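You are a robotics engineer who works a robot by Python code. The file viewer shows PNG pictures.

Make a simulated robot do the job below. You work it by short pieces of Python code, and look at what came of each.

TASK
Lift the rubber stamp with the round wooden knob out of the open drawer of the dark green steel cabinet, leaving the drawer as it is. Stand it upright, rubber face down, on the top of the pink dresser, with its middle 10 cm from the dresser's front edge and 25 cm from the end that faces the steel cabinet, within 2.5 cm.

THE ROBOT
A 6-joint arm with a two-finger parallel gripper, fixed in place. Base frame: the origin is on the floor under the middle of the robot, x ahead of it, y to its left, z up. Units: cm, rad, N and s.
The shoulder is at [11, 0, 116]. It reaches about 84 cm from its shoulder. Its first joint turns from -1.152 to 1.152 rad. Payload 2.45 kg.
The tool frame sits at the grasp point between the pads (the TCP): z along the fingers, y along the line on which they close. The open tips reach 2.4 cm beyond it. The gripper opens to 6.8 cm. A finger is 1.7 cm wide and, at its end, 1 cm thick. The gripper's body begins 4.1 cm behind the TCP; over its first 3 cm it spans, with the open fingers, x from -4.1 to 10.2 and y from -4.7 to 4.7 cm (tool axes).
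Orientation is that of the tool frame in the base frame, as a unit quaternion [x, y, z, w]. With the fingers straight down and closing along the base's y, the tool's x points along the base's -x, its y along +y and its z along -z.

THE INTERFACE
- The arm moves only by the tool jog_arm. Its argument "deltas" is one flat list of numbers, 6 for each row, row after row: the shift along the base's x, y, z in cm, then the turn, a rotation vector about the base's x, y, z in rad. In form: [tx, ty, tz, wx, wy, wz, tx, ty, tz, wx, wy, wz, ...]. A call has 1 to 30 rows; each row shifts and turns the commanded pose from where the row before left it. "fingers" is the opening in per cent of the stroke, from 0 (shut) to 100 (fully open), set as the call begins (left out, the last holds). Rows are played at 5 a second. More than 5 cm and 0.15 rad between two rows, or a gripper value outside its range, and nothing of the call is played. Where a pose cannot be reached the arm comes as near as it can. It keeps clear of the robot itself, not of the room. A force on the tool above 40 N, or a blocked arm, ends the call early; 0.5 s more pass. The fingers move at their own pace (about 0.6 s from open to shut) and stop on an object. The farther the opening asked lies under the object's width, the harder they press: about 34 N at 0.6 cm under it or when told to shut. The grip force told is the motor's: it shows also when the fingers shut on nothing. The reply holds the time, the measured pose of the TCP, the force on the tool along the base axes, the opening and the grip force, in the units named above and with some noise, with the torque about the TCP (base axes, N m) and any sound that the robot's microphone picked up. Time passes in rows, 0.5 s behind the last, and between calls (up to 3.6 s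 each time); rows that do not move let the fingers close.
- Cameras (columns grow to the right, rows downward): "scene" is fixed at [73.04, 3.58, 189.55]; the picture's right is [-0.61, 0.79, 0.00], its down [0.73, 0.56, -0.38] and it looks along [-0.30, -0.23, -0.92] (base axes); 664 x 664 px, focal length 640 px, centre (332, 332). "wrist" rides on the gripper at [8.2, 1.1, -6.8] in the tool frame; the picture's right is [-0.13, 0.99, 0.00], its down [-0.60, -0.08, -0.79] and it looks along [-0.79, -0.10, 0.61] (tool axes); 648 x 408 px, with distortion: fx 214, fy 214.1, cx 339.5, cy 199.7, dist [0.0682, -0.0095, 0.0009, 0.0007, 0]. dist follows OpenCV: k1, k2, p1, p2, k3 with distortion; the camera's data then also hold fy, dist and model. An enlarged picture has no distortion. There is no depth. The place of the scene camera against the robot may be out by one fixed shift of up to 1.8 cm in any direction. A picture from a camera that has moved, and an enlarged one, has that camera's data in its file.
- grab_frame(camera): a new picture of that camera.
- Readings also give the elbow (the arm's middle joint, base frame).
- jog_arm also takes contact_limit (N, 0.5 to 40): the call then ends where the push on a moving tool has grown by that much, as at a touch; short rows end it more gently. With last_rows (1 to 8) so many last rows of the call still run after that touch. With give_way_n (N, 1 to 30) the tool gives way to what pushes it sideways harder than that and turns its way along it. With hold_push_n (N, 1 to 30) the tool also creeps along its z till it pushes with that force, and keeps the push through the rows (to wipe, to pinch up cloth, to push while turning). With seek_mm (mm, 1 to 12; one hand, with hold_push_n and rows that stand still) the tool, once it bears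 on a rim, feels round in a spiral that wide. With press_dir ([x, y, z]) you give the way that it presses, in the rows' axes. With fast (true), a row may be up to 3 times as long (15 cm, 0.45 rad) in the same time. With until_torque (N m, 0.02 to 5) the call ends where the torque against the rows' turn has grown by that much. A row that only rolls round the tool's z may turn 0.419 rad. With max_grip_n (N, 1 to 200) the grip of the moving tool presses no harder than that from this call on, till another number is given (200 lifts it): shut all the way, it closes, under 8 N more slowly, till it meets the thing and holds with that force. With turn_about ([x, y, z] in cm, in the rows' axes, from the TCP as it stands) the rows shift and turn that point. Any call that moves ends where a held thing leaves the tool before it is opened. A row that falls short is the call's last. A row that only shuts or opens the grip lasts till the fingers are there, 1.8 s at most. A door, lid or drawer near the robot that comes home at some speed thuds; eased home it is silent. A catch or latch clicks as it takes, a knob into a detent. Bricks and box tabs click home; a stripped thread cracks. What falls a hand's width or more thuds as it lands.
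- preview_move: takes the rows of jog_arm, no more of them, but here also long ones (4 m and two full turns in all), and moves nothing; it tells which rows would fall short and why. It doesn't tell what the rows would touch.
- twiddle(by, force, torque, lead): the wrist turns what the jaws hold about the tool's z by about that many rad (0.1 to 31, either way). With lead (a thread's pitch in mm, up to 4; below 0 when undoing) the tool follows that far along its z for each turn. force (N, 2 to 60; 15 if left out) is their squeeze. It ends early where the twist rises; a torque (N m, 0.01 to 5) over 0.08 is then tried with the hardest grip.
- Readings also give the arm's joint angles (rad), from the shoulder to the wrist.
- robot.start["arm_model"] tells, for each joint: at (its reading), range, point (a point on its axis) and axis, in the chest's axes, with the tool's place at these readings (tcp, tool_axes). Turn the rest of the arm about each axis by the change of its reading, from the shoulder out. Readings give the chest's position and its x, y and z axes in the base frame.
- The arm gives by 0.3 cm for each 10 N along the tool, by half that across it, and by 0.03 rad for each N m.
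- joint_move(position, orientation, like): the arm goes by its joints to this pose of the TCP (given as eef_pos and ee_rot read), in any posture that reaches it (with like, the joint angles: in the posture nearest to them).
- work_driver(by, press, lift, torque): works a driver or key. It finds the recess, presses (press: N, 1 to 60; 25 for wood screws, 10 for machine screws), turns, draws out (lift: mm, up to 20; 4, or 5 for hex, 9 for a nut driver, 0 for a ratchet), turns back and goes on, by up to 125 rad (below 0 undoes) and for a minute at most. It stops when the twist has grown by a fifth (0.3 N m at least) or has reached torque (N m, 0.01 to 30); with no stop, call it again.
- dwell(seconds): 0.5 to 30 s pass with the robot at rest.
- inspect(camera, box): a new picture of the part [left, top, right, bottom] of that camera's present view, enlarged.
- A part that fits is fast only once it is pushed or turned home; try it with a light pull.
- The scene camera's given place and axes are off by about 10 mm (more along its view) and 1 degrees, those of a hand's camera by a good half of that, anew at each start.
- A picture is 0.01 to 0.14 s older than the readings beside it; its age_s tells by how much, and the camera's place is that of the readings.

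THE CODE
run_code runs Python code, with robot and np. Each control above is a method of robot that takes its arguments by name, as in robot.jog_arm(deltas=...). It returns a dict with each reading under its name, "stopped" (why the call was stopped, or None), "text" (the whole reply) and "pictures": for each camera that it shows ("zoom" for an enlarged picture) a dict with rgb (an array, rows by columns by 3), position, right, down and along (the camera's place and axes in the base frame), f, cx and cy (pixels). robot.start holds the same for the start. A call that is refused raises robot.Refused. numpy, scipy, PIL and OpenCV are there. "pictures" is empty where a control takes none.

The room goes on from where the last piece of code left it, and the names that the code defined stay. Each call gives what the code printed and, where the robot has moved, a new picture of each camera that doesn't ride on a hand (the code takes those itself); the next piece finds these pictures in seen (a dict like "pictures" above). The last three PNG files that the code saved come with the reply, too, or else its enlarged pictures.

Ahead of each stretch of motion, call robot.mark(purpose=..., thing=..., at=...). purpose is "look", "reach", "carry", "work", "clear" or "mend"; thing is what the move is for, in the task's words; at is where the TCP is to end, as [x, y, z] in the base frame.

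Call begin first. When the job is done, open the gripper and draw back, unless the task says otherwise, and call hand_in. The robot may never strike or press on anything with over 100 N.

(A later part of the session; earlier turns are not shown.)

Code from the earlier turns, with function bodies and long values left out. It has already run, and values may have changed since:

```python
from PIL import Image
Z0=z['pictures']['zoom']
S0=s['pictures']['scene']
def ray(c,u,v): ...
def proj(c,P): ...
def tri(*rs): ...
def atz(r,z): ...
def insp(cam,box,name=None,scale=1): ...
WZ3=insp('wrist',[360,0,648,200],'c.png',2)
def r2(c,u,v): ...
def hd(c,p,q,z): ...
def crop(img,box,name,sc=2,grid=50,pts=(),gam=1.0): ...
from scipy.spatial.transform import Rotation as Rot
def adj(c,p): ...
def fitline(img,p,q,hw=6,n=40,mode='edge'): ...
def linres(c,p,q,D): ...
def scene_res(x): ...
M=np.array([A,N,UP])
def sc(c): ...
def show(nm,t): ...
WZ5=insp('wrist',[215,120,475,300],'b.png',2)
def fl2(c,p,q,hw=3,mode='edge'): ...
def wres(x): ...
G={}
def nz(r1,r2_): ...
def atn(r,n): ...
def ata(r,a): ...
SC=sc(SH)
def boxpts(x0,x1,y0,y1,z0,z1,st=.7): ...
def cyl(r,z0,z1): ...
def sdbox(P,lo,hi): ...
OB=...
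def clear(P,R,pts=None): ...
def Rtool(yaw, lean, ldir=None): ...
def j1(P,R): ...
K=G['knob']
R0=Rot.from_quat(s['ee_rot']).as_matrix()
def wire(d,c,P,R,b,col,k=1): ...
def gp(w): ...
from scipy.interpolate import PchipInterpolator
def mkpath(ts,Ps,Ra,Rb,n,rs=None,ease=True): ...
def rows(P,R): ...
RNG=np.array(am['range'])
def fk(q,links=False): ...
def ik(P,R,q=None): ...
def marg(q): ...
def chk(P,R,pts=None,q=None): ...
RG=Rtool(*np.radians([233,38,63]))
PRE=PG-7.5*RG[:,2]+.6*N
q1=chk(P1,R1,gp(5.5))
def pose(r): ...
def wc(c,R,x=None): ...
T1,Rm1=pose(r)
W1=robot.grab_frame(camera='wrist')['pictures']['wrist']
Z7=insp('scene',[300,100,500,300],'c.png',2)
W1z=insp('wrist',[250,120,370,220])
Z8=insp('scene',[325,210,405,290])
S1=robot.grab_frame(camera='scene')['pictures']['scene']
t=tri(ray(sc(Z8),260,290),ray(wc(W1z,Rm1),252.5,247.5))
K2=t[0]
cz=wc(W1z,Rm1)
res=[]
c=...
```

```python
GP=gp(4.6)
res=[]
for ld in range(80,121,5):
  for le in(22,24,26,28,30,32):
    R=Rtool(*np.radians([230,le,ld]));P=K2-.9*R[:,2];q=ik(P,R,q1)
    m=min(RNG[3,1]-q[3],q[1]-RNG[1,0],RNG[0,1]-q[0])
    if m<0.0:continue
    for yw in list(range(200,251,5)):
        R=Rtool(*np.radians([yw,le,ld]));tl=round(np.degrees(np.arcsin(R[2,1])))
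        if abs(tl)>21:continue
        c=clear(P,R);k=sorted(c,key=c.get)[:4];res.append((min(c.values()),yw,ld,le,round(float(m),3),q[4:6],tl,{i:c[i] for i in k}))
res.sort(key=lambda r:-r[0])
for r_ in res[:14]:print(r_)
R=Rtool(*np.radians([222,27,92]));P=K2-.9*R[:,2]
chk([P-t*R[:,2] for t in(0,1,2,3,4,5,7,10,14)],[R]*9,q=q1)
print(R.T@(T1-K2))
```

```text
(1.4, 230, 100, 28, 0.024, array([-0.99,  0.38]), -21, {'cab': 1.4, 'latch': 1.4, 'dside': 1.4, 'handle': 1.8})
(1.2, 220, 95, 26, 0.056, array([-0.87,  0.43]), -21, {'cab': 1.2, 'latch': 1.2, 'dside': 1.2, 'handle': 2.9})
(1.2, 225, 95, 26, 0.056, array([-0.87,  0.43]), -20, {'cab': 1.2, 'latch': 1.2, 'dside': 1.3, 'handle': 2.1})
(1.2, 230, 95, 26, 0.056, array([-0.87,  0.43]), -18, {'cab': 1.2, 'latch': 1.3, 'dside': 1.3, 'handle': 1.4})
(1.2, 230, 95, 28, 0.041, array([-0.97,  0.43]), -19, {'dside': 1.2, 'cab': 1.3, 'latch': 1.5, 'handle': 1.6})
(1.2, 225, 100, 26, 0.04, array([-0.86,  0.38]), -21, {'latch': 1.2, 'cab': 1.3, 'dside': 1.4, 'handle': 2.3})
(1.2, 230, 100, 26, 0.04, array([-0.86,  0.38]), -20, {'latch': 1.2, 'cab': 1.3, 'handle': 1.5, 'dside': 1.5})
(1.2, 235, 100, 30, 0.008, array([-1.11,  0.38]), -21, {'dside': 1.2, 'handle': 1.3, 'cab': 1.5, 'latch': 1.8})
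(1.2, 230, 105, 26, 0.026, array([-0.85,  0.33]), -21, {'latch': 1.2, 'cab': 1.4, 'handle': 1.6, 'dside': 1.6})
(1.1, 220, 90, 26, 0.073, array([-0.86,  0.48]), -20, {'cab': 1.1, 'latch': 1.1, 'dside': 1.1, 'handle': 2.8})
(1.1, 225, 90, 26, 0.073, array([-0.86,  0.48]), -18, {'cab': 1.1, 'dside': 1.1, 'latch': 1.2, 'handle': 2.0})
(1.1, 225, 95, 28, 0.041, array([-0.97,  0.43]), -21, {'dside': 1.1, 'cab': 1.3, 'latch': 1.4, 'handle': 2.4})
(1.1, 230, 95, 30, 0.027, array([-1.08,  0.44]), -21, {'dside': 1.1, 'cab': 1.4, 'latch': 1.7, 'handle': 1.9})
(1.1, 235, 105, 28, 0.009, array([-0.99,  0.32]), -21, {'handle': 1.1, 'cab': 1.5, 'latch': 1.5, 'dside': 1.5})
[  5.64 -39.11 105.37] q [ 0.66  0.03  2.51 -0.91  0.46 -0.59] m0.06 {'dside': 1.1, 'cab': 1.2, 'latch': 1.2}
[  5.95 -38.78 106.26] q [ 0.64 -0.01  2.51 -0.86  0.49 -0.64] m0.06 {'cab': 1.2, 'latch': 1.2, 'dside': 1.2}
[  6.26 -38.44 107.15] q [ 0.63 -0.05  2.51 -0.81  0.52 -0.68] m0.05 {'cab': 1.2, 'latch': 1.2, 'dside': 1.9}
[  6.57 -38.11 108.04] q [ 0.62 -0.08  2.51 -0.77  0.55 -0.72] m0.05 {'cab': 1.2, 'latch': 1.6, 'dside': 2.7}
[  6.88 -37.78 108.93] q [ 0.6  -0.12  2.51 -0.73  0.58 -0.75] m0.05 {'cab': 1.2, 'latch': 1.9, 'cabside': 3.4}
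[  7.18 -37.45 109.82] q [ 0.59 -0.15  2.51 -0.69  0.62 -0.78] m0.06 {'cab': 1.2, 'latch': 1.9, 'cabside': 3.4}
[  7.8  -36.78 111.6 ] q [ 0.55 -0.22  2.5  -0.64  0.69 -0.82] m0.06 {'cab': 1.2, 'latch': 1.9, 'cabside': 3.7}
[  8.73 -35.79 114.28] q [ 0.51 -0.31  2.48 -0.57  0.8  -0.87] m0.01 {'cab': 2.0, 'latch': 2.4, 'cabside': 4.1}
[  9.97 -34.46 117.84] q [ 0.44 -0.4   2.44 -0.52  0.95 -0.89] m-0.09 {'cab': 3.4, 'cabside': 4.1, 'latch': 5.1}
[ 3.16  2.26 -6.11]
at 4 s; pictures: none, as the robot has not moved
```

```python
RG2=Rtool(*np.radians([227,27,98]));PG2=K2-.9*RG2[:,2]
print('tilt',np.degrees(np.arcsin(RG2[2,1])),'turn',Rot.from_matrix(RG2@RG.T).magnitude())
MID=K2+RG2@[1.0,.3,-4.3]
P2,R2=mkpath([0,1],[PRE,MID],RG,RG2,6)
g=gp(4.8)
q2=chk(P2,R2,g,q1)
P3,R3=mkpath([0,1],[MID,PG2],RG2,RG2,6)
q3=chk(P3,R3,g,q2)
print([round(float(np.linalg.norm(g@r_.T+p-K2,axis=1).min()-1.58),1) for p,r_ in zip(list(P2)+list(P3),list(R2)+list(R3))])
d2=rows(P2,R2)
print(robot.preview_move(deltas=d2+rows(P3,R3))['text'])
```

```text
tilt -20.659705395978744 turn 0.42006139931198133
[  4.14 -35.01 110.41] q [ 0.51 -0.1   2.51 -0.88  0.93 -0.82] m0.06 {'latch': 2.6, 'cab': 3.3, 'handle': 3.6}
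[  4.29 -35.28 110.21] q [ 0.53 -0.11  2.51 -0.87  0.88 -0.82] m0.06 {'latch': 2.4, 'cab': 3.0, 'handle': 3.7}
[  4.54 -35.74 109.88] q [ 0.56 -0.12  2.52 -0.85  0.81 -0.83] m0.05 {'latch': 2.1, 'cab': 2.7, 'handle': 4.0}
[  4.85 -36.28 109.49] q [ 0.59 -0.13  2.52 -0.82  0.72 -0.84] m0.04 {'latch': 1.8, 'cab': 2.3, 'dside': 4.0}
[  5.15 -36.83 109.1 ] q [ 0.63 -0.14  2.53 -0.78  0.62 -0.86] m0.03 {'latch': 1.5, 'cab': 1.9, 'dside': 3.8}
[  5.4  -37.28 108.77] q [ 0.66 -0.14  2.54 -0.75  0.54 -0.88] m0.02 {'latch': 1.4, 'cab': 1.6, 'dside': 3.6}
[  5.55 -37.55 108.58] q [ 0.68 -0.14  2.55 -0.72  0.49 -0.9 ] m0.02 {'latch': 1.3, 'cab': 1.4, 'dside': 3.6}
[  5.55 -37.55 108.58] q [ 0.68 -0.14  2.55 -0.72  0.49 -0.9 ] m0.02 {'latch': 1.3, 'cab': 1.4, 'dside': 3.6}
[  5.55 -37.71 108.23] q [ 0.68 -0.13  2.55 -0.74  0.48 -0.87] m0.02 {'latch': 1.3, 'cab': 1.4, 'dside': 3.2}
[  5.56 -37.99 107.66] q [ 0.68 -0.1   2.54 -0.77  0.46 -0.84] m0.02 {'cab': 1.4, 'latch': 1.4, 'dside': 2.7}
[  5.58 -38.32 106.97] q [ 0.68 -0.07  2.54 -0.81  0.44 -0.79] m0.03 {'latch': 1.2, 'cab': 1.3, 'dside': 2.2}
[  5.59 -38.64 106.28] q [ 0.68 -0.03  2.53 -0.86  0.42 -0.74] m0.03 {'latch': 1.2, 'cab': 1.3, 'dside': 1.7}
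[  5.6  -38.92 105.71] q [ 0.68 -0.01  2.53 -0.9   0.41 -0.7 ] m0.04 {'latch': 1.2, 'cab': 1.3, 'dside': 1.4}
[  5.6  -39.08 105.37] q [ 0.68  0.01  2.53 -0.92  0.4  -0.68] m0.04 {'cab': 1.2, 'latch': 1.3, 'dside': 1.3}
[2.4, 2.3, 1.9, 1.5, 1.2, 1.2, 1.3, 1.3, 1.0, 0.8, 0.7, 0.7, 0.8, 0.8]
every row is in reach
at 4 s; pictures: scene
```

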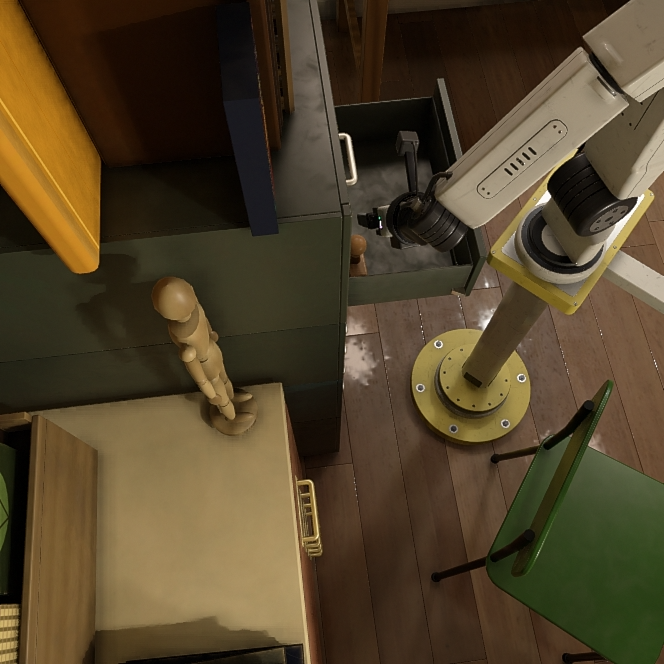

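```python
robot.mark(purpose='reach',thing='rubber stamp with the round wooden knob',at=[float(v) for v in PG2])
r=robot.jog_arm(deltas=d2,fingers=72,contact_limit=6);print(r['text'],r['stopped'])
T2,Rm2=pose(r);print(T2-MID,Rot.from_matrix(Rm2@RG2.T).as_rotvec()*57.3)
W2=robot.grab_frame(camera='wrist')['pictures']['wrist']
crop(W2['rgb'],[0,0,648,408],'a.png',2,pts=[proj(wc(W2,Rm2),K2)])
W2z=insp('wrist',[250,70,420,200])
crop(W2z['rgb'],[0,0,648,408],'b.png',2,pts=[proj(wc(W2z,Rm2),K2)])
Z9=insp('scene',[310,160,430,280],'c.png',2)
print(Rm2.T@(K2-T2))
```

```text
t: 5.5
eef_pos: [30.61, -22.67, 108.49]
ee_rot: [-0.388, 0.892, -0.224, -0.062]
wrist_force: [0.0, 0.3, -0.2]
torque: [0.0, -0.04, 0.02]
gripper_width: 4.9
finger_force: 0.2
joint angles: [0.674, -0.143, 0.0, 2.545, -0.714, 0.496, -0.899]
elbow: [9.59, 0.98, 148.08]
joints allow a turn about the tool's z of: [3.84, -2.094]
chest position: [11.02, 0.1, 116.02]
chest axes: [[1.0, 0.0, 0.0], [0.0, 1.0, 0.0], [0.0, 0.0, 1.0]] None
[ 0.14 -0.03 -0.09] [0.12 0.01 0.02]
[-0.89 -0.22  4.2 ]
at 6 s; pictures: scene, a.png, b.png, c.png
```

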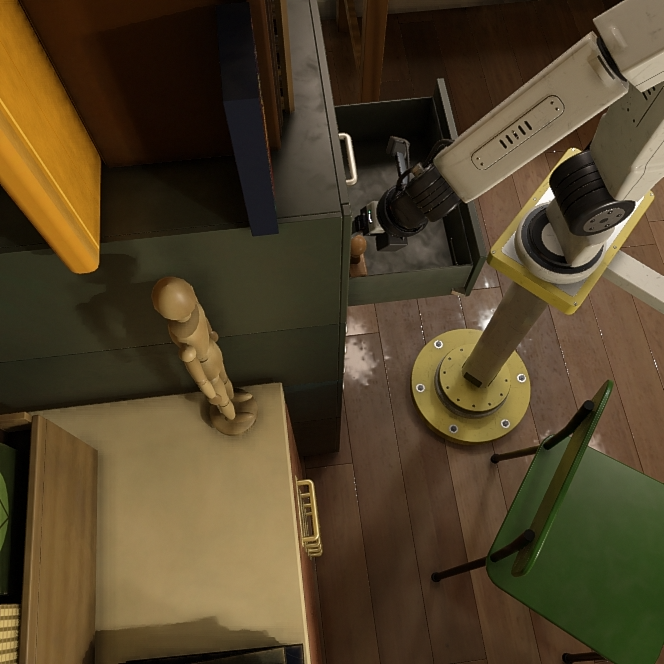

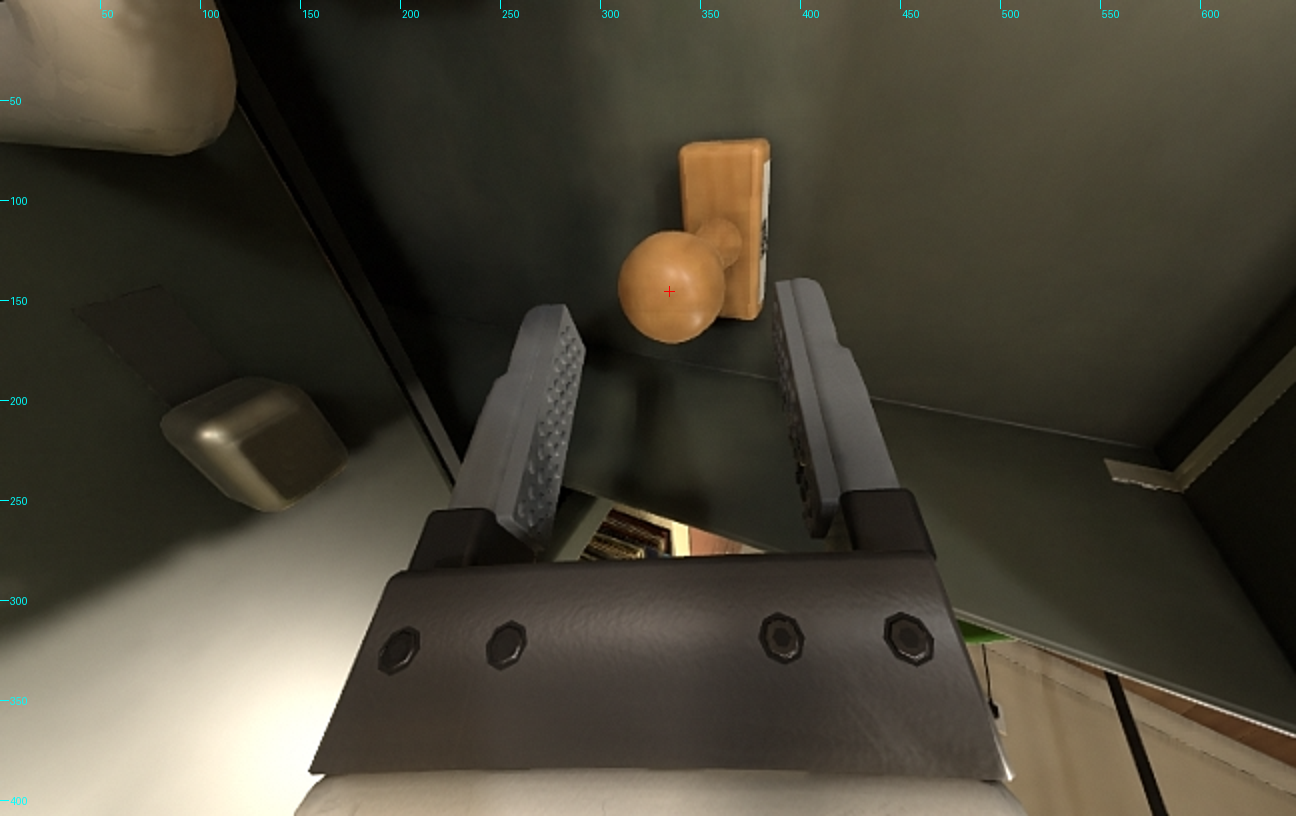

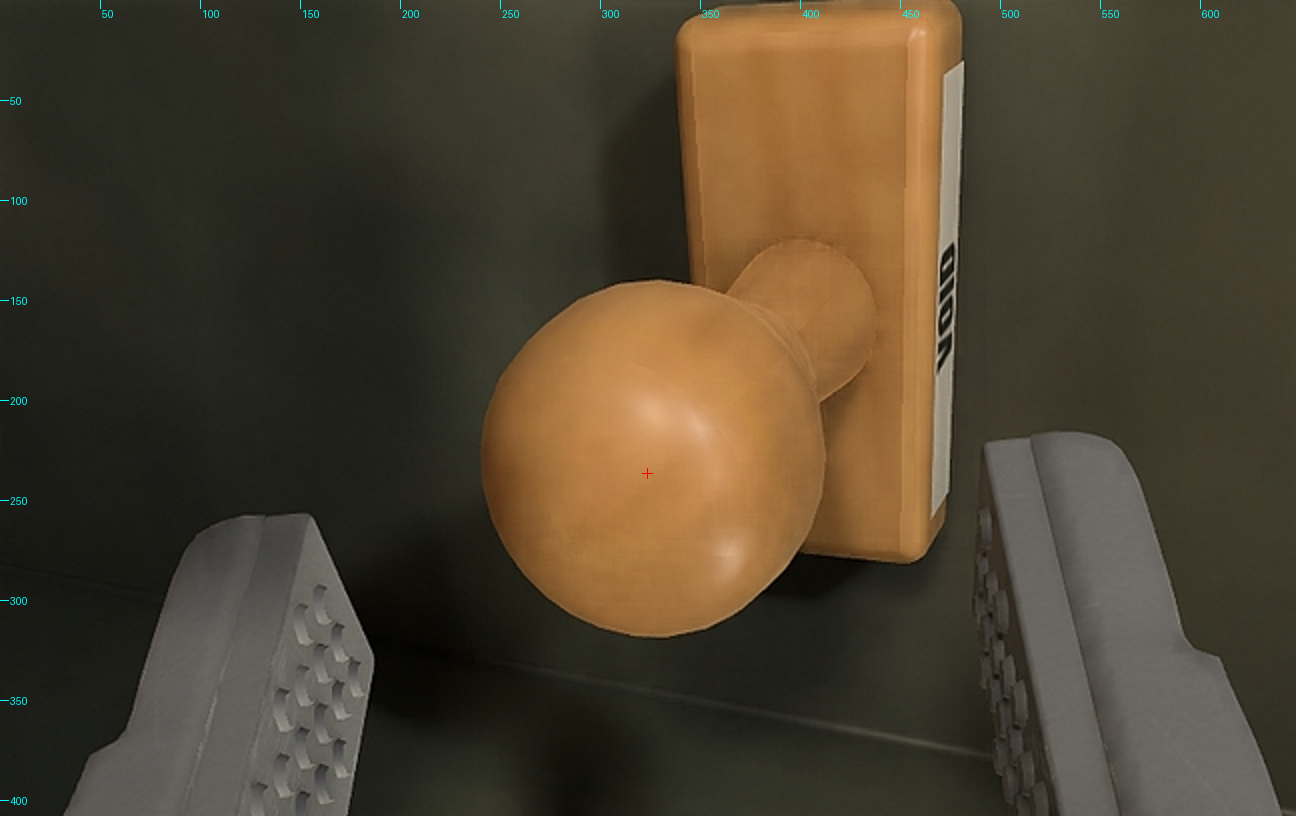

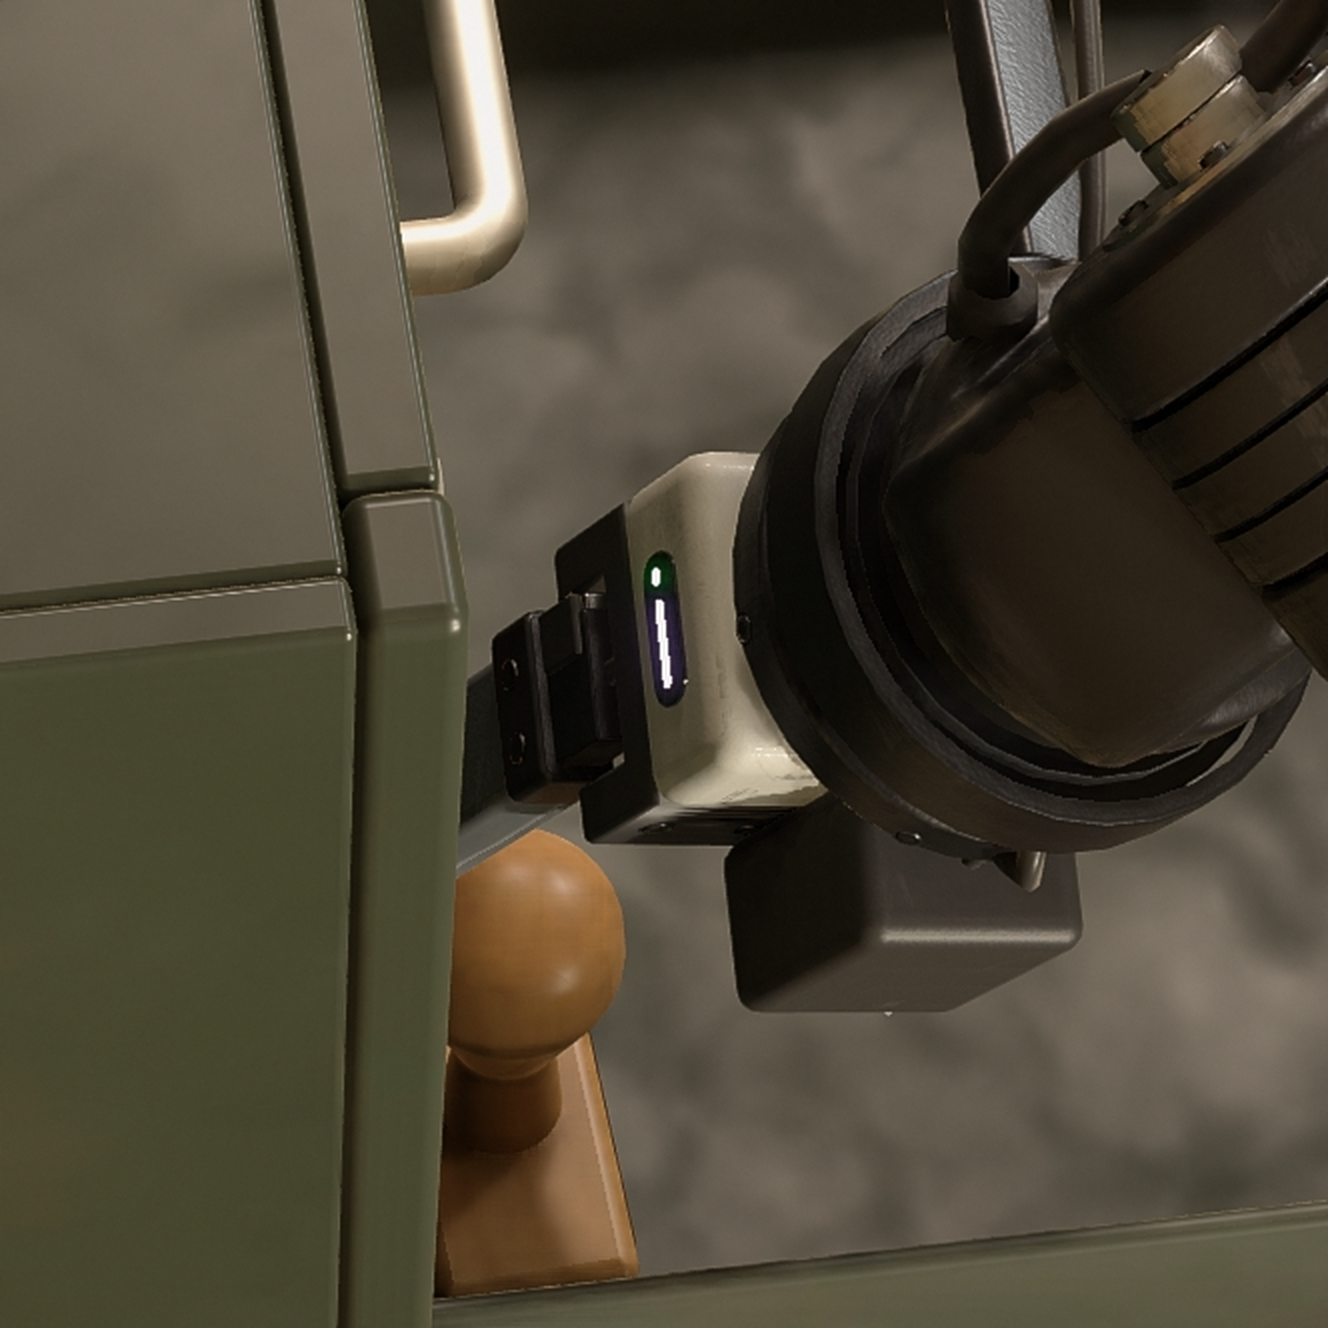

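```python
def sphere(c,pts,R=1.575):
    D=np.array([ray(c,*p)[1] for p in pts]);v=np.linalg.lstsq(D,np.ones(len(D)),rcond=None)[0]
    ca=1/np.linalg.norm(v);return c['position']+v*ca*R/np.sqrt(1-ca*ca)
Kw=sphere(wc(W2z,Rm2),[(241,230),(412.5,230),(327,139.7),(327,318.5)])
print(Kw,K2,Rm2.T@(Kw-T2))
K3=.3*K2+.7*Kw
PG3=K3-.9*RG2[:,2]
P3,R3=mkpath([0,1],[T2,PG3],RG2,RG2,6)
assert np.linalg.norm(PG3-PG2)<.4
r=robot.jog_arm(deltas=rows(P3,R3),contact_limit=5);print(r['text'],r['stopped'])
T3,Rm3=pose(r);print(Rm3.T@(K3-T3),clear(T3,Rm3))
W3=robot.grab_frame(camera='wrist')['pictures']['wrist']
crop(W3['rgb'],[0,0,648,408],'a.png',2,pts=[proj(wc(W3,Rm3),K3)])
W3z=insp('wrist',[240,80,440,240])
crop(W3z['rgb'],[0,0,648,408],'b.png',2,pts=[proj(wc(W3z,Rm3),K3)])
```

```text
[ 31.5  -24.11 104.61] [ 31.65 -24.09 104.57] [-0.76 -0.13  4.17]
t: 7.4
eef_pos: [31.42, -23.75, 105.26]
ee_rot: [-0.388, 0.892, -0.223, -0.063]
wrist_force: [1.0, -0.9, 0.2]
torque: [0.06, -0.02, 0.0]
gripper_width: 4.9
finger_force: 0.0
joint angles: [0.684, 0.003, 0.0, 2.532, -0.916, 0.398, -0.686]
elbow: [13.3, -1.98, 147.64]
joints allow a turn about the tool's z of: [3.665, -2.269]
chest position: [11.02, 0.1, 116.02]
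chest axes: [[1.0, 0.0, 0.0], [0.0, 1.0, 0.0], [0.0, 0.0, 1.0]] None
[-0.04 -0.07  0.76] {'cab': 1.4, 'handle': 2.1, 'latch': 1.3, 'label': 5.4, 'dfront': 8.8, 'dside': 1.5, 'dfloor': 3.1, 'cabside': 3.7}
at 7 s; pictures: scene, a.png, b.png
```

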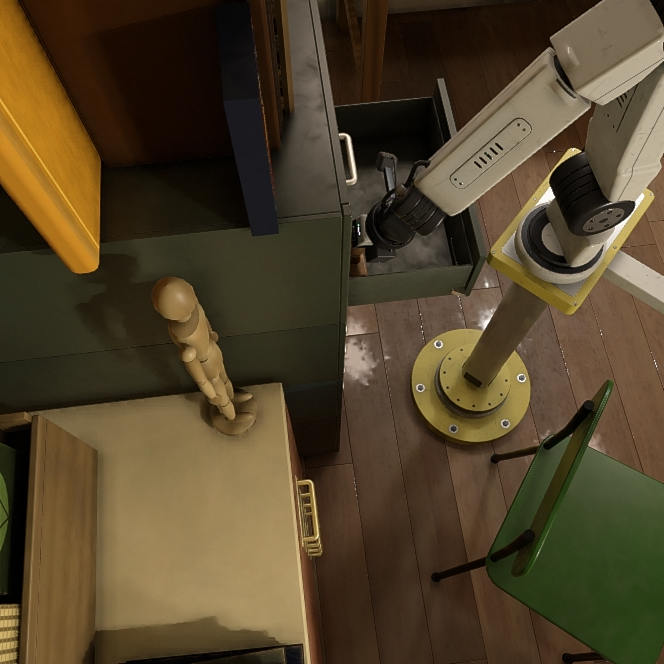

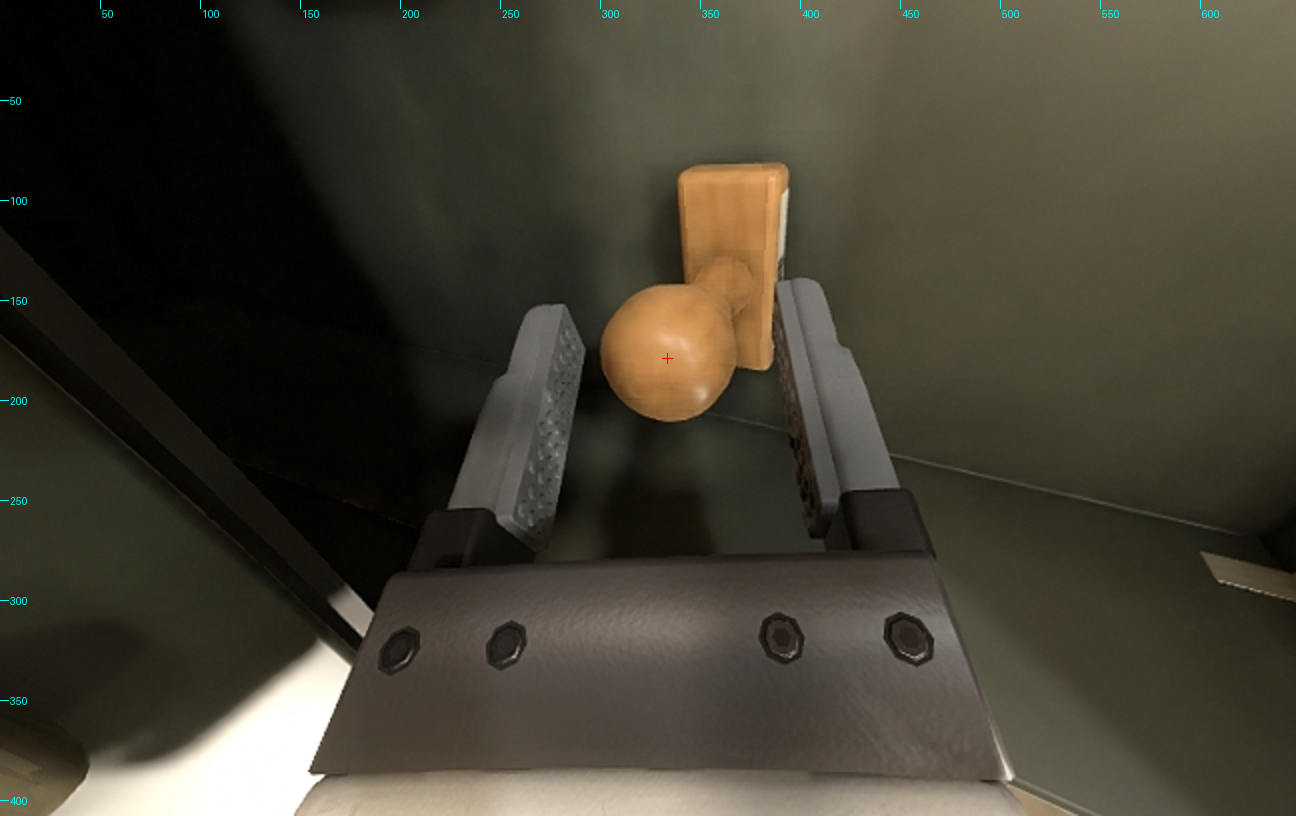

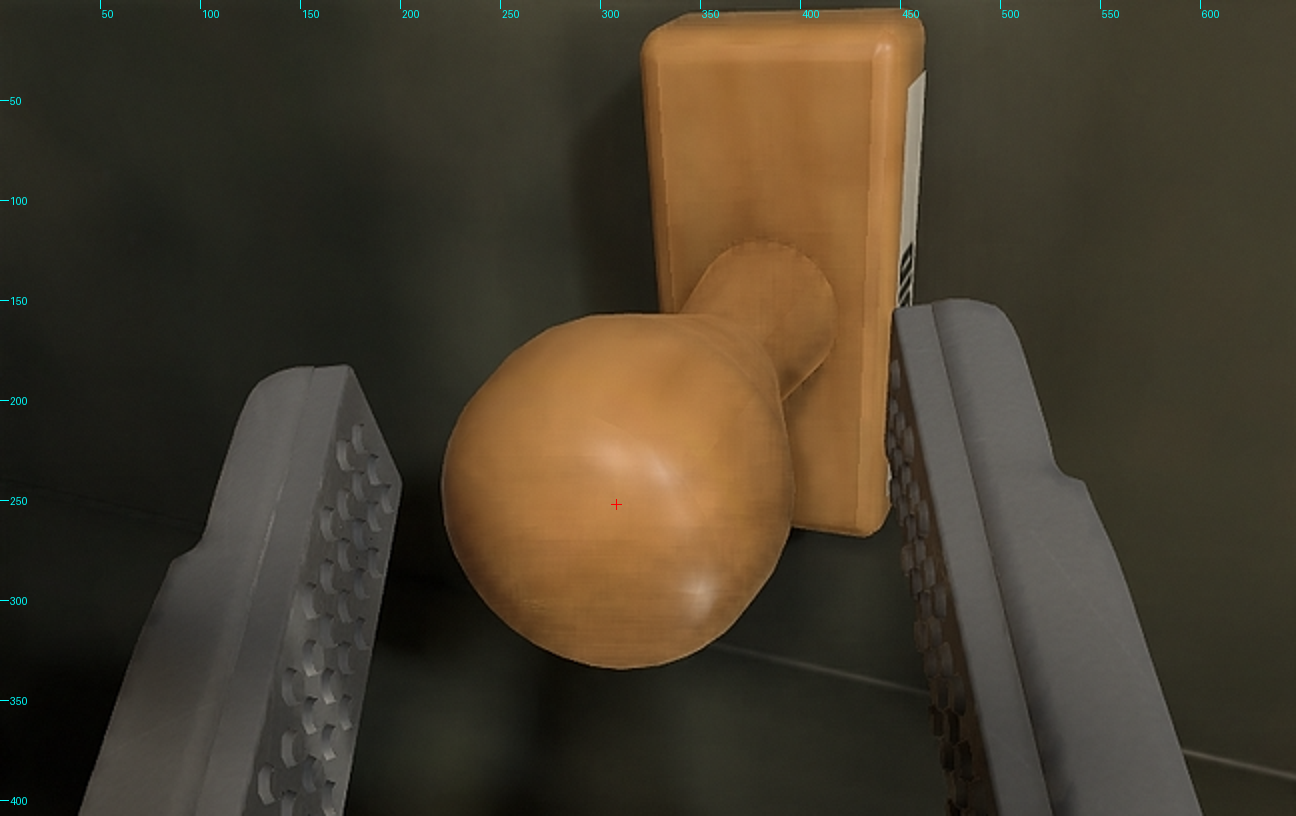

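```python
print(Rm3.T@(sphere(wc(W3z,Rm3),[(221,243),(397,248),(300,157),(311,334.5),(247,310),(250,178)])-T3))
r=robot.jog_arm(deltas=[0]*6*4,fingers=0,max_grip_n=20);print(r['text'],r['stopped'])
T4,Rm4=pose(r)
W4=robot.grab_frame(camera='wrist')['pictures']['wrist']
W4z=insp('wrist',[240,80,440,240])
crop(W4z['rgb'],[0,0,648,408],'b.png',2,pts=[proj(wc(W4z,Rm4),K3)])
Z10=insp('scene',[310,180,430,300],'c.png',1)
```

```text
[-0.16 -0.07  1.  ]
t: 8.9
eef_pos: [31.43, -23.76, 105.27]
ee_rot: [-0.388, 0.892, -0.224, -0.062]
wrist_force: [-0.5, 1.2, -0.1]
mean force: [0.07, 0.08, 0.12]
torque: [0.0, 0.02, 0.0]
gripper_width: 2.95
finger_force: 19.9
joint angles: [0.684, 0.003, 0.0, 2.531, -0.916, 0.398, -0.686]
elbow: [13.3, -1.98, 147.64]
joints allow a turn about the tool's z of: [3.665, -2.269]
chest position: [11.02, 0.1, 116.02]
chest axes: [[1.0, 0.0, 0.0], [0.0, 1.0, 0.0], [0.0, 0.0, 1.0]] None
at 9 s; pictures: scene, b.png, c.png
```

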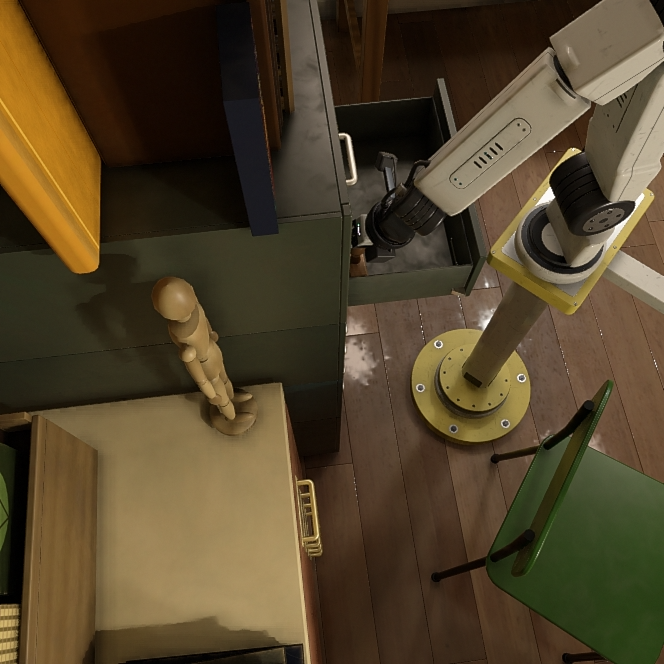

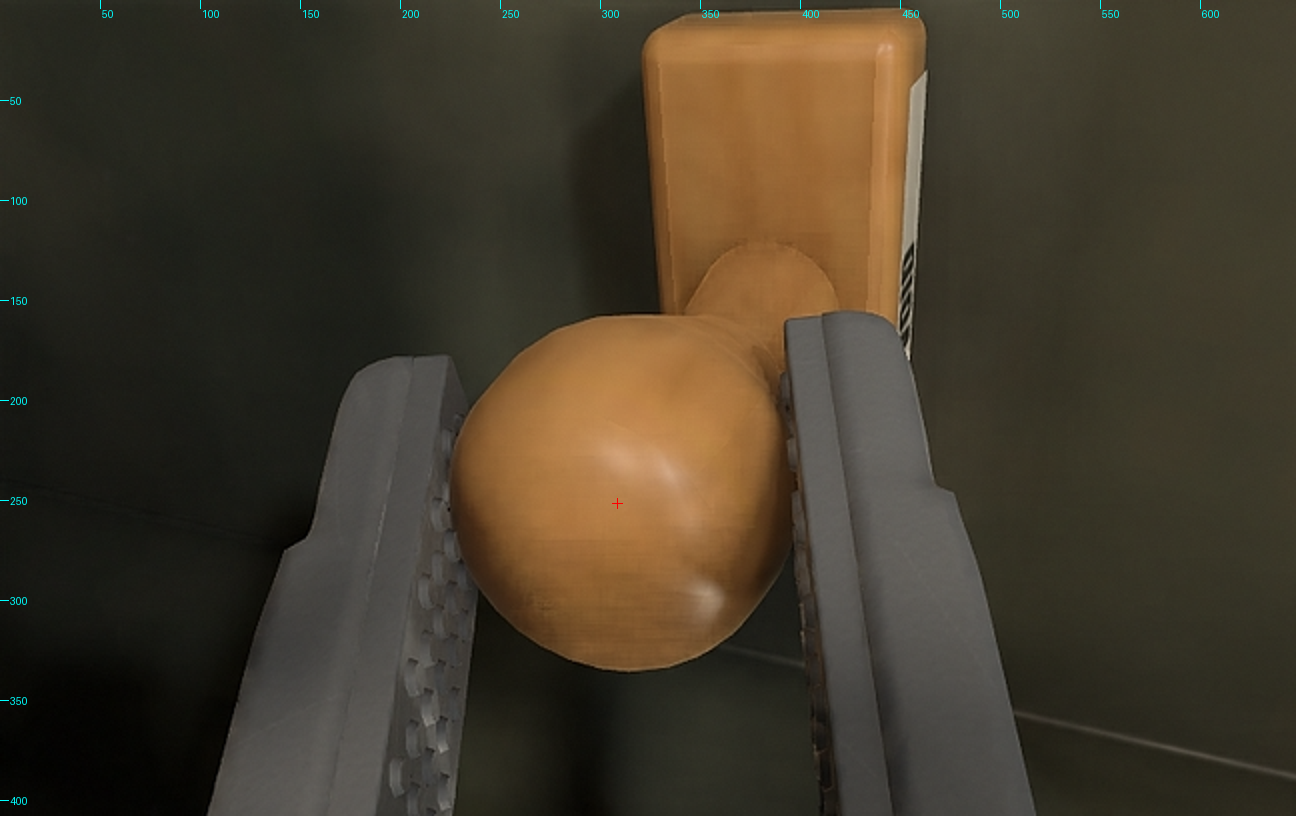

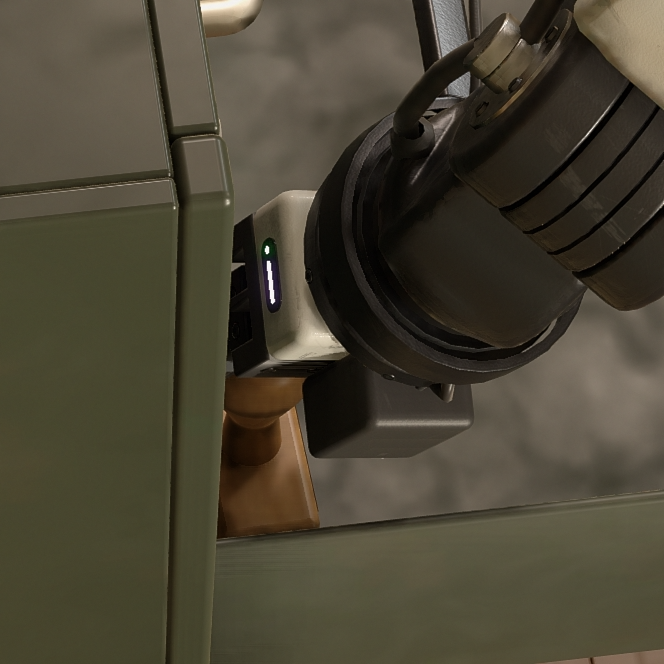

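```python
Rz=lambda d:Rot.from_rotvec([0,0,np.radians(d)]).as_matrix()
blk=boxpts(-3.3,3.3,-1.6,1.6,-6.15,-4.4,.5)@(Rz(48)).T+K3
kb=np.array([[np.cos(t)*np.cos(p),np.sin(t)*np.cos(p),np.sin(p)] for t in np.linspace(0,6.28,16) for p in np.linspace(-1.4,1.4,7)])*1.6+K3
ST=(np.vstack([blk,kb])-T4)@Rm4
GP=np.vstack([gp(3.0),ST])
for dy in(0,-10,-20,-30):
    R=Rz(dy)@RG2
    for z in(112,114,115.5,117):
        o=[]
        for a in np.arange(5,12.1,1):
            for n in np.arange(-39,-34,.5):
                P=np.array([a,n,z])@M;q=ik(P,R,q3)
                if marg(q)>0.0:
                    c=clear(P,R);k=sorted(c,key=c.get)[:3];o.append((min(c.values()),round(marg(q),3),a,n,{i:c[i] for i in k}))
        print(dy,z,max(o,key=lambda t:t[:2]) if o else None)
for nm,q in(('shoulder',(750,1412)),('hand',(860,1597)),('elbow',(802,1522))):print(nm,[M@atz(ray(SC,*q),z) for z in(95,100,105,110,115)])
```

```text
0 112 (2.6, 0.003, np.float64(6.0), np.float64(-35.5), {'latch': 2.6, 'dside': 2.7, 'cab': 3.1})
0 114 (0.9, 0.017, np.float64(7.0), np.float64(-37.0), {'latch': 0.9, 'cab': 1.6, 'dside': 1.7})
0 115.5 (1.4, 0.036, np.float64(12.0), np.float64(-37.0), {'dside': 1.4, 'cab': 1.6, 'cabside': 1.6})
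0 117 (1.6, 0.01, np.float64(12.0), np.float64(-37.0), {'cab': 1.6, 'cabside': 1.6, 'dside': 2.9})
-10 112 (3.2, 0.001, np.float64(5.0), np.float64(-34.5), {'handle': 3.2, 'latch': 3.6, 'dside': 3.7})
-10 114 (1.7, 0.022, np.float64(7.0), np.float64(-36.0), {'dside': 1.7, 'latch': 1.8, 'cab': 2.6})
-10 115.5 (1.5, 0.018, np.float64(8.0), np.float64(-36.5), {'dside': 1.5, 'latch': 1.8, 'cab': 2.1})
-10 117 (2.9, 0.006, np.float64(12.0), np.float64(-35.5), {'dside': 2.9, 'cab': 3.1, 'cabside': 3.1})
-20 112 (3.0, 0.038, np.float64(5.0), np.float64(-34.5), {'handle': 3.0, 'dside': 3.5, 'latch': 3.6})
-20 114 (2.6, 0.025, np.float64(6.0), np.float64(-35.0), {'latch': 2.6, 'dside': 2.6, 'handle': 3.2})
-20 115.5 (2.1, 0.021, np.float64(7.0), np.float64(-35.5), {'dside': 2.1, 'latch': 2.4, 'cab': 3.2})
-20 117 (2.9, 0.054, np.float64(12.0), np.float64(-35.5), {'dside': 2.9, 'cab': 3.2, 'cabside': 3.4})
-30 112 (3.0, 0.078, np.float64(5.0), np.float64(-34.5), {'handle': 3.0, 'dside': 3.5, 'latch': 3.6})
-30 114 (2.5, 0.073, np.float64(6.0), np.float64(-35.0), {'dside': 2.5, 'latch': 2.8, 'handle': 2.9})
-30 115.5 (2.9, 0.026, np.float64(6.0), np.float64(-34.5), {'dside': 2.9, 'latch': 3.2, 'handle': 3.4})
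-30 117 (3.3, 0.009, np.float64(7.0), np.float64(-34.5), {'dside': 3.3, 'latch': 3.6, 'cab': 4.3})
shoulder [array([ 15.92, -67.52,  95.  ]), array([ 17.92, -66.56, 100.  ]), array([ 19.93, -65.6 , 105.  ]), array([ 21.94, -64.64, 110.  ]), array([ 23.95, -63.68, 115.  ])]
hand [array([ 24.03, -63.63,  95.  ]), array([ 25.61, -62.88, 100.  ]), array([ 27.19, -62.12, 105.  ]), array([ 28.77, -61.37, 110.  ]), array([ 30.35, -60.61, 115.  ])]
elbow [array([ 20.73, -65.7 ,  95.  ]), array([ 22.49, -64.83, 100.  ]), array([ 24.24, -63.97, 105.  ]), array([ 26.  , -63.11, 110.  ]), array([ 27.75, -62.24, 115.  ])]
at 9 s; pictures: none, as the robot has not moved
```

```python
OB.update(mann=([14,-69,77],[29,-57.5,126]),dresser=([16.7,-105,0],[125,-53,77.3]),books=([57,-90,77],[100,-53,105]),crate=([24,-105,77],[70,-87,105]),dside=([11.9,-60,96],[12.5,-23,107.3]),topstuff=([-23,-100,127],[24,-49,160]))
wp=np.array([[0,*(M@T4),0],
[3,5.45,-38.3,107.4,-2],
[6,5.6,-36.0,111.6,-11],
[9,6.8,-35.2,115.5,-21],
[11,10.2,-35.0,117.2,-23],
[14,18.5,-35.2,117.2,-15],
[17,28,-38.5,113.2,0],
[21,37,-49,103.5,18],
[25,41,-59.5,94,31],
[29,41.8,-64.1,88.5,35]])
f=PchipInterpolator(wp[:,0],wp[:,1:])(np.arange(30))
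P5=f[:,:3]@M;R5=np.array([Rz(d)@RG2 for d in f[:,3]])
q5=chk(P5,R5,q=q3)
d5=rows(P5,R5);D=np.reshape(d5,(-1,6));print(np.linalg.norm(D[:,:3],axis=1),np.linalg.norm(D[:,3:],axis=1))
print(robot.preview_move(deltas=d5)['text'])
print(robot.preview_move(deltas=d5+[0,0,-7,0,0,0])['text'])
```

```text
[  5.44 -39.02 105.27] q [ 0.69  0.01  2.53 -0.93  0.39 -0.67] m0.04 {'dfloor': -0.1, 'latch': 1.3, 'cab': 1.5}
[  5.44 -38.92 105.78] q [ 0.69 -0.01  2.53 -0.89  0.41 -0.71] m0.04 {'dfloor': 0.4, 'latch': 1.2, 'cab': 1.5}
[  5.44 -38.65 106.51] q [ 0.68 -0.04  2.53 -0.84  0.43 -0.75] m0.04 {'latch': 1.1, 'dfloor': 1.2, 'cab': 1.7}
[  5.45 -38.3  107.4 ] q [ 0.68 -0.08  2.53 -0.79  0.47 -0.78] m0.04 {'latch': 1.1, 'cab': 2.0, 'dfloor': 2.1}
[  5.47 -37.63 108.61] q [ 0.66 -0.13  2.53 -0.73  0.53 -0.81] m0.03 {'latch': 1.8, 'cab': 2.3, 'dside': 3.3}
[  5.52 -36.69 110.12] q [ 0.64 -0.19  2.53 -0.68  0.61 -0.81] m0.03 {'latch': 2.2, 'cab': 2.6, 'dside': 3.2}
[  5.6 -36.  111.6] q [ 0.62 -0.24  2.52 -0.64  0.7  -0.79] m0.05 {'latch': 2.4, 'cab': 2.8, 'dside': 3.0}
[  5.8  -35.65 112.99] q [ 0.6  -0.27  2.49 -0.61  0.78 -0.76] m0.04 {'latch': 2.2, 'dside': 2.8, 'cab': 3.0}
[  6.21 -35.38 114.34] q [ 0.57 -0.29  2.46 -0.58  0.87 -0.71] m0.03 {'latch': 2.2, 'dside': 2.4, 'cab': 3.3}
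[  6.8 -35.2 115.5] q [ 0.54 -0.3   2.44 -0.57  0.93 -0.67] m0.01 {'dside': 2.2, 'latch': 2.6, 'cab': 3.5}
[  8.15 -35.06 116.6 ] q [ 0.48 -0.31  2.4  -0.55  1.   -0.62] m0.01 {'dside': 2.5, 'latch': 3.4, 'cab': 3.6}
[ 10.2 -35.  117.2] q [ 0.4  -0.29  2.37 -0.54  1.06 -0.55] m0.02 {'dside': 3.1, 'cab': 3.7, 'cabside': 4.2}
[ 12.62 -35.02 117.2 ] q [ 0.32 -0.26  2.35 -0.54  1.08 -0.5 ] m0.05 {'dside': 3.1, 'cab': 3.7, 'cabside': 3.7}
[ 15.5  -35.09 117.2 ] q [ 0.23 -0.22  2.32 -0.54  1.09 -0.46] m0.09 {'dside': 3.1, 'cab': 3.6, 'cabside': 3.6}
[ 18.5 -35.2 117.2] q [ 0.14 -0.18  2.28 -0.53  1.1  -0.44] m0.13 {'dside': 3.8, 'cab': 4.2, 'cabside': 4.2}
[ 21.69 -35.77 116.54] q [ 0.07 -0.11  2.23 -0.54  1.08 -0.43] m0.20 {'cab': 5.8, 'cabside': 5.8, 'dside': 6.0}
[ 25.01 -37.   114.99] q [ 0.02 -0.01  2.18 -0.56  1.02 -0.43] m0.30 {'cabside': 7.4, 'cab': 7.5, 'dside': 9.0}
[ 28.  -38.5 113.2] q [-0.01  0.09  2.13 -0.59  0.95 -0.45] m0.41 {'cab': 7.8, 'cabside': 7.8, 'dside': 11.9}
[ 30.64 -40.5  111.18] q [-0.02  0.2   2.06 -0.61  0.88 -0.48] m0.51 {'cab': 7.5, 'cabside': 7.5, 'topstuff': 11.9}
[ 33.13 -43.2  108.7 ] q [-0.01  0.33  1.97 -0.64  0.81 -0.53] m0.60 {'cab': 8.6, 'cabside': 8.6, 'topstuff': 10.3}
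[ 35.31 -46.17 106.05] q [ 0.01  0.46  1.87 -0.67  0.74 -0.59] m0.70 {'mann': 9.2, 'cab': 10.2, 'cabside': 10.2}
[ 37.  -49.  103.5] q [ 0.03  0.58  1.77 -0.68  0.69 -0.65] m0.80 {'mann': 7.7, 'cab': 11.7, 'cabside': 11.7}
[ 38.34 -51.82 100.99] q [ 0.05  0.69  1.66 -0.69  0.64 -0.73] m0.91 {'mann': 5.1, 'cab': 12.9, 'cabside': 12.9}
[ 39.53 -54.76  98.42] q [ 0.08  0.8   1.54 -0.68  0.6  -0.82] m1.03 {'mann': 1.8, 'books': 12.7, 'cabside': 13.9}
[ 40.45 -57.45  96.01] q [ 0.11  0.91  1.42 -0.65  0.58 -0.92] m1.01 {'mann': 0.9, 'books': 11.8, 'dresser': 11.9}
[ 41.  -59.5  94. ] q [ 0.13  1.    1.31 -0.63  0.57 -1.  ] m0.99 {'mann': 1.1, 'dresser': 9.9, 'books': 11.5}
[ 41.31 -61.04  92.33] q [ 0.14  1.07  1.23 -0.6   0.56 -1.06] m0.98 {'mann': 1.5, 'dresser': 8.2, 'books': 11.3}
[ 41.57 -62.39  90.82] q [ 0.15  1.14  1.15 -0.57  0.56 -1.12] m0.96 {'mann': 1.7, 'dresser': 6.7, 'books': 11.1}
[ 41.74 -63.45  89.53] q [ 0.16  1.19  1.07 -0.55  0.56 -1.16] m0.95 {'mann': 1.9, 'dresser': 5.4, 'books': 11.0}
[ 41.8 -64.1  88.5] q [ 0.17  1.24  1.02 -0.54  0.57 -1.19] m0.95 {'mann': 2.0, 'dresser': 4.4, 'books': 11.0}
[0.52 0.78 0.96 1.38 1.78 1.63 1.44 1.44 1.32 1.75 2.14 2.42 2.88 3.01
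 3.3  3.87 3.79 3.88 4.43 4.54 4.17 4.   4.09 3.72 2.93 2.3  2.04 1.68
 1.22] [0.   0.01 0.02 0.04 0.06 0.06 0.06 0.07 0.04 0.02 0.01 0.02 0.05 0.06
 0.08 0.09 0.09 0.08 0.08 0.08 0.07 0.07 0.07 0.06 0.04 0.03 0.02 0.02
 0.01]
every row is in reach
every row is in reach
at 9 s; pictures: scene
```

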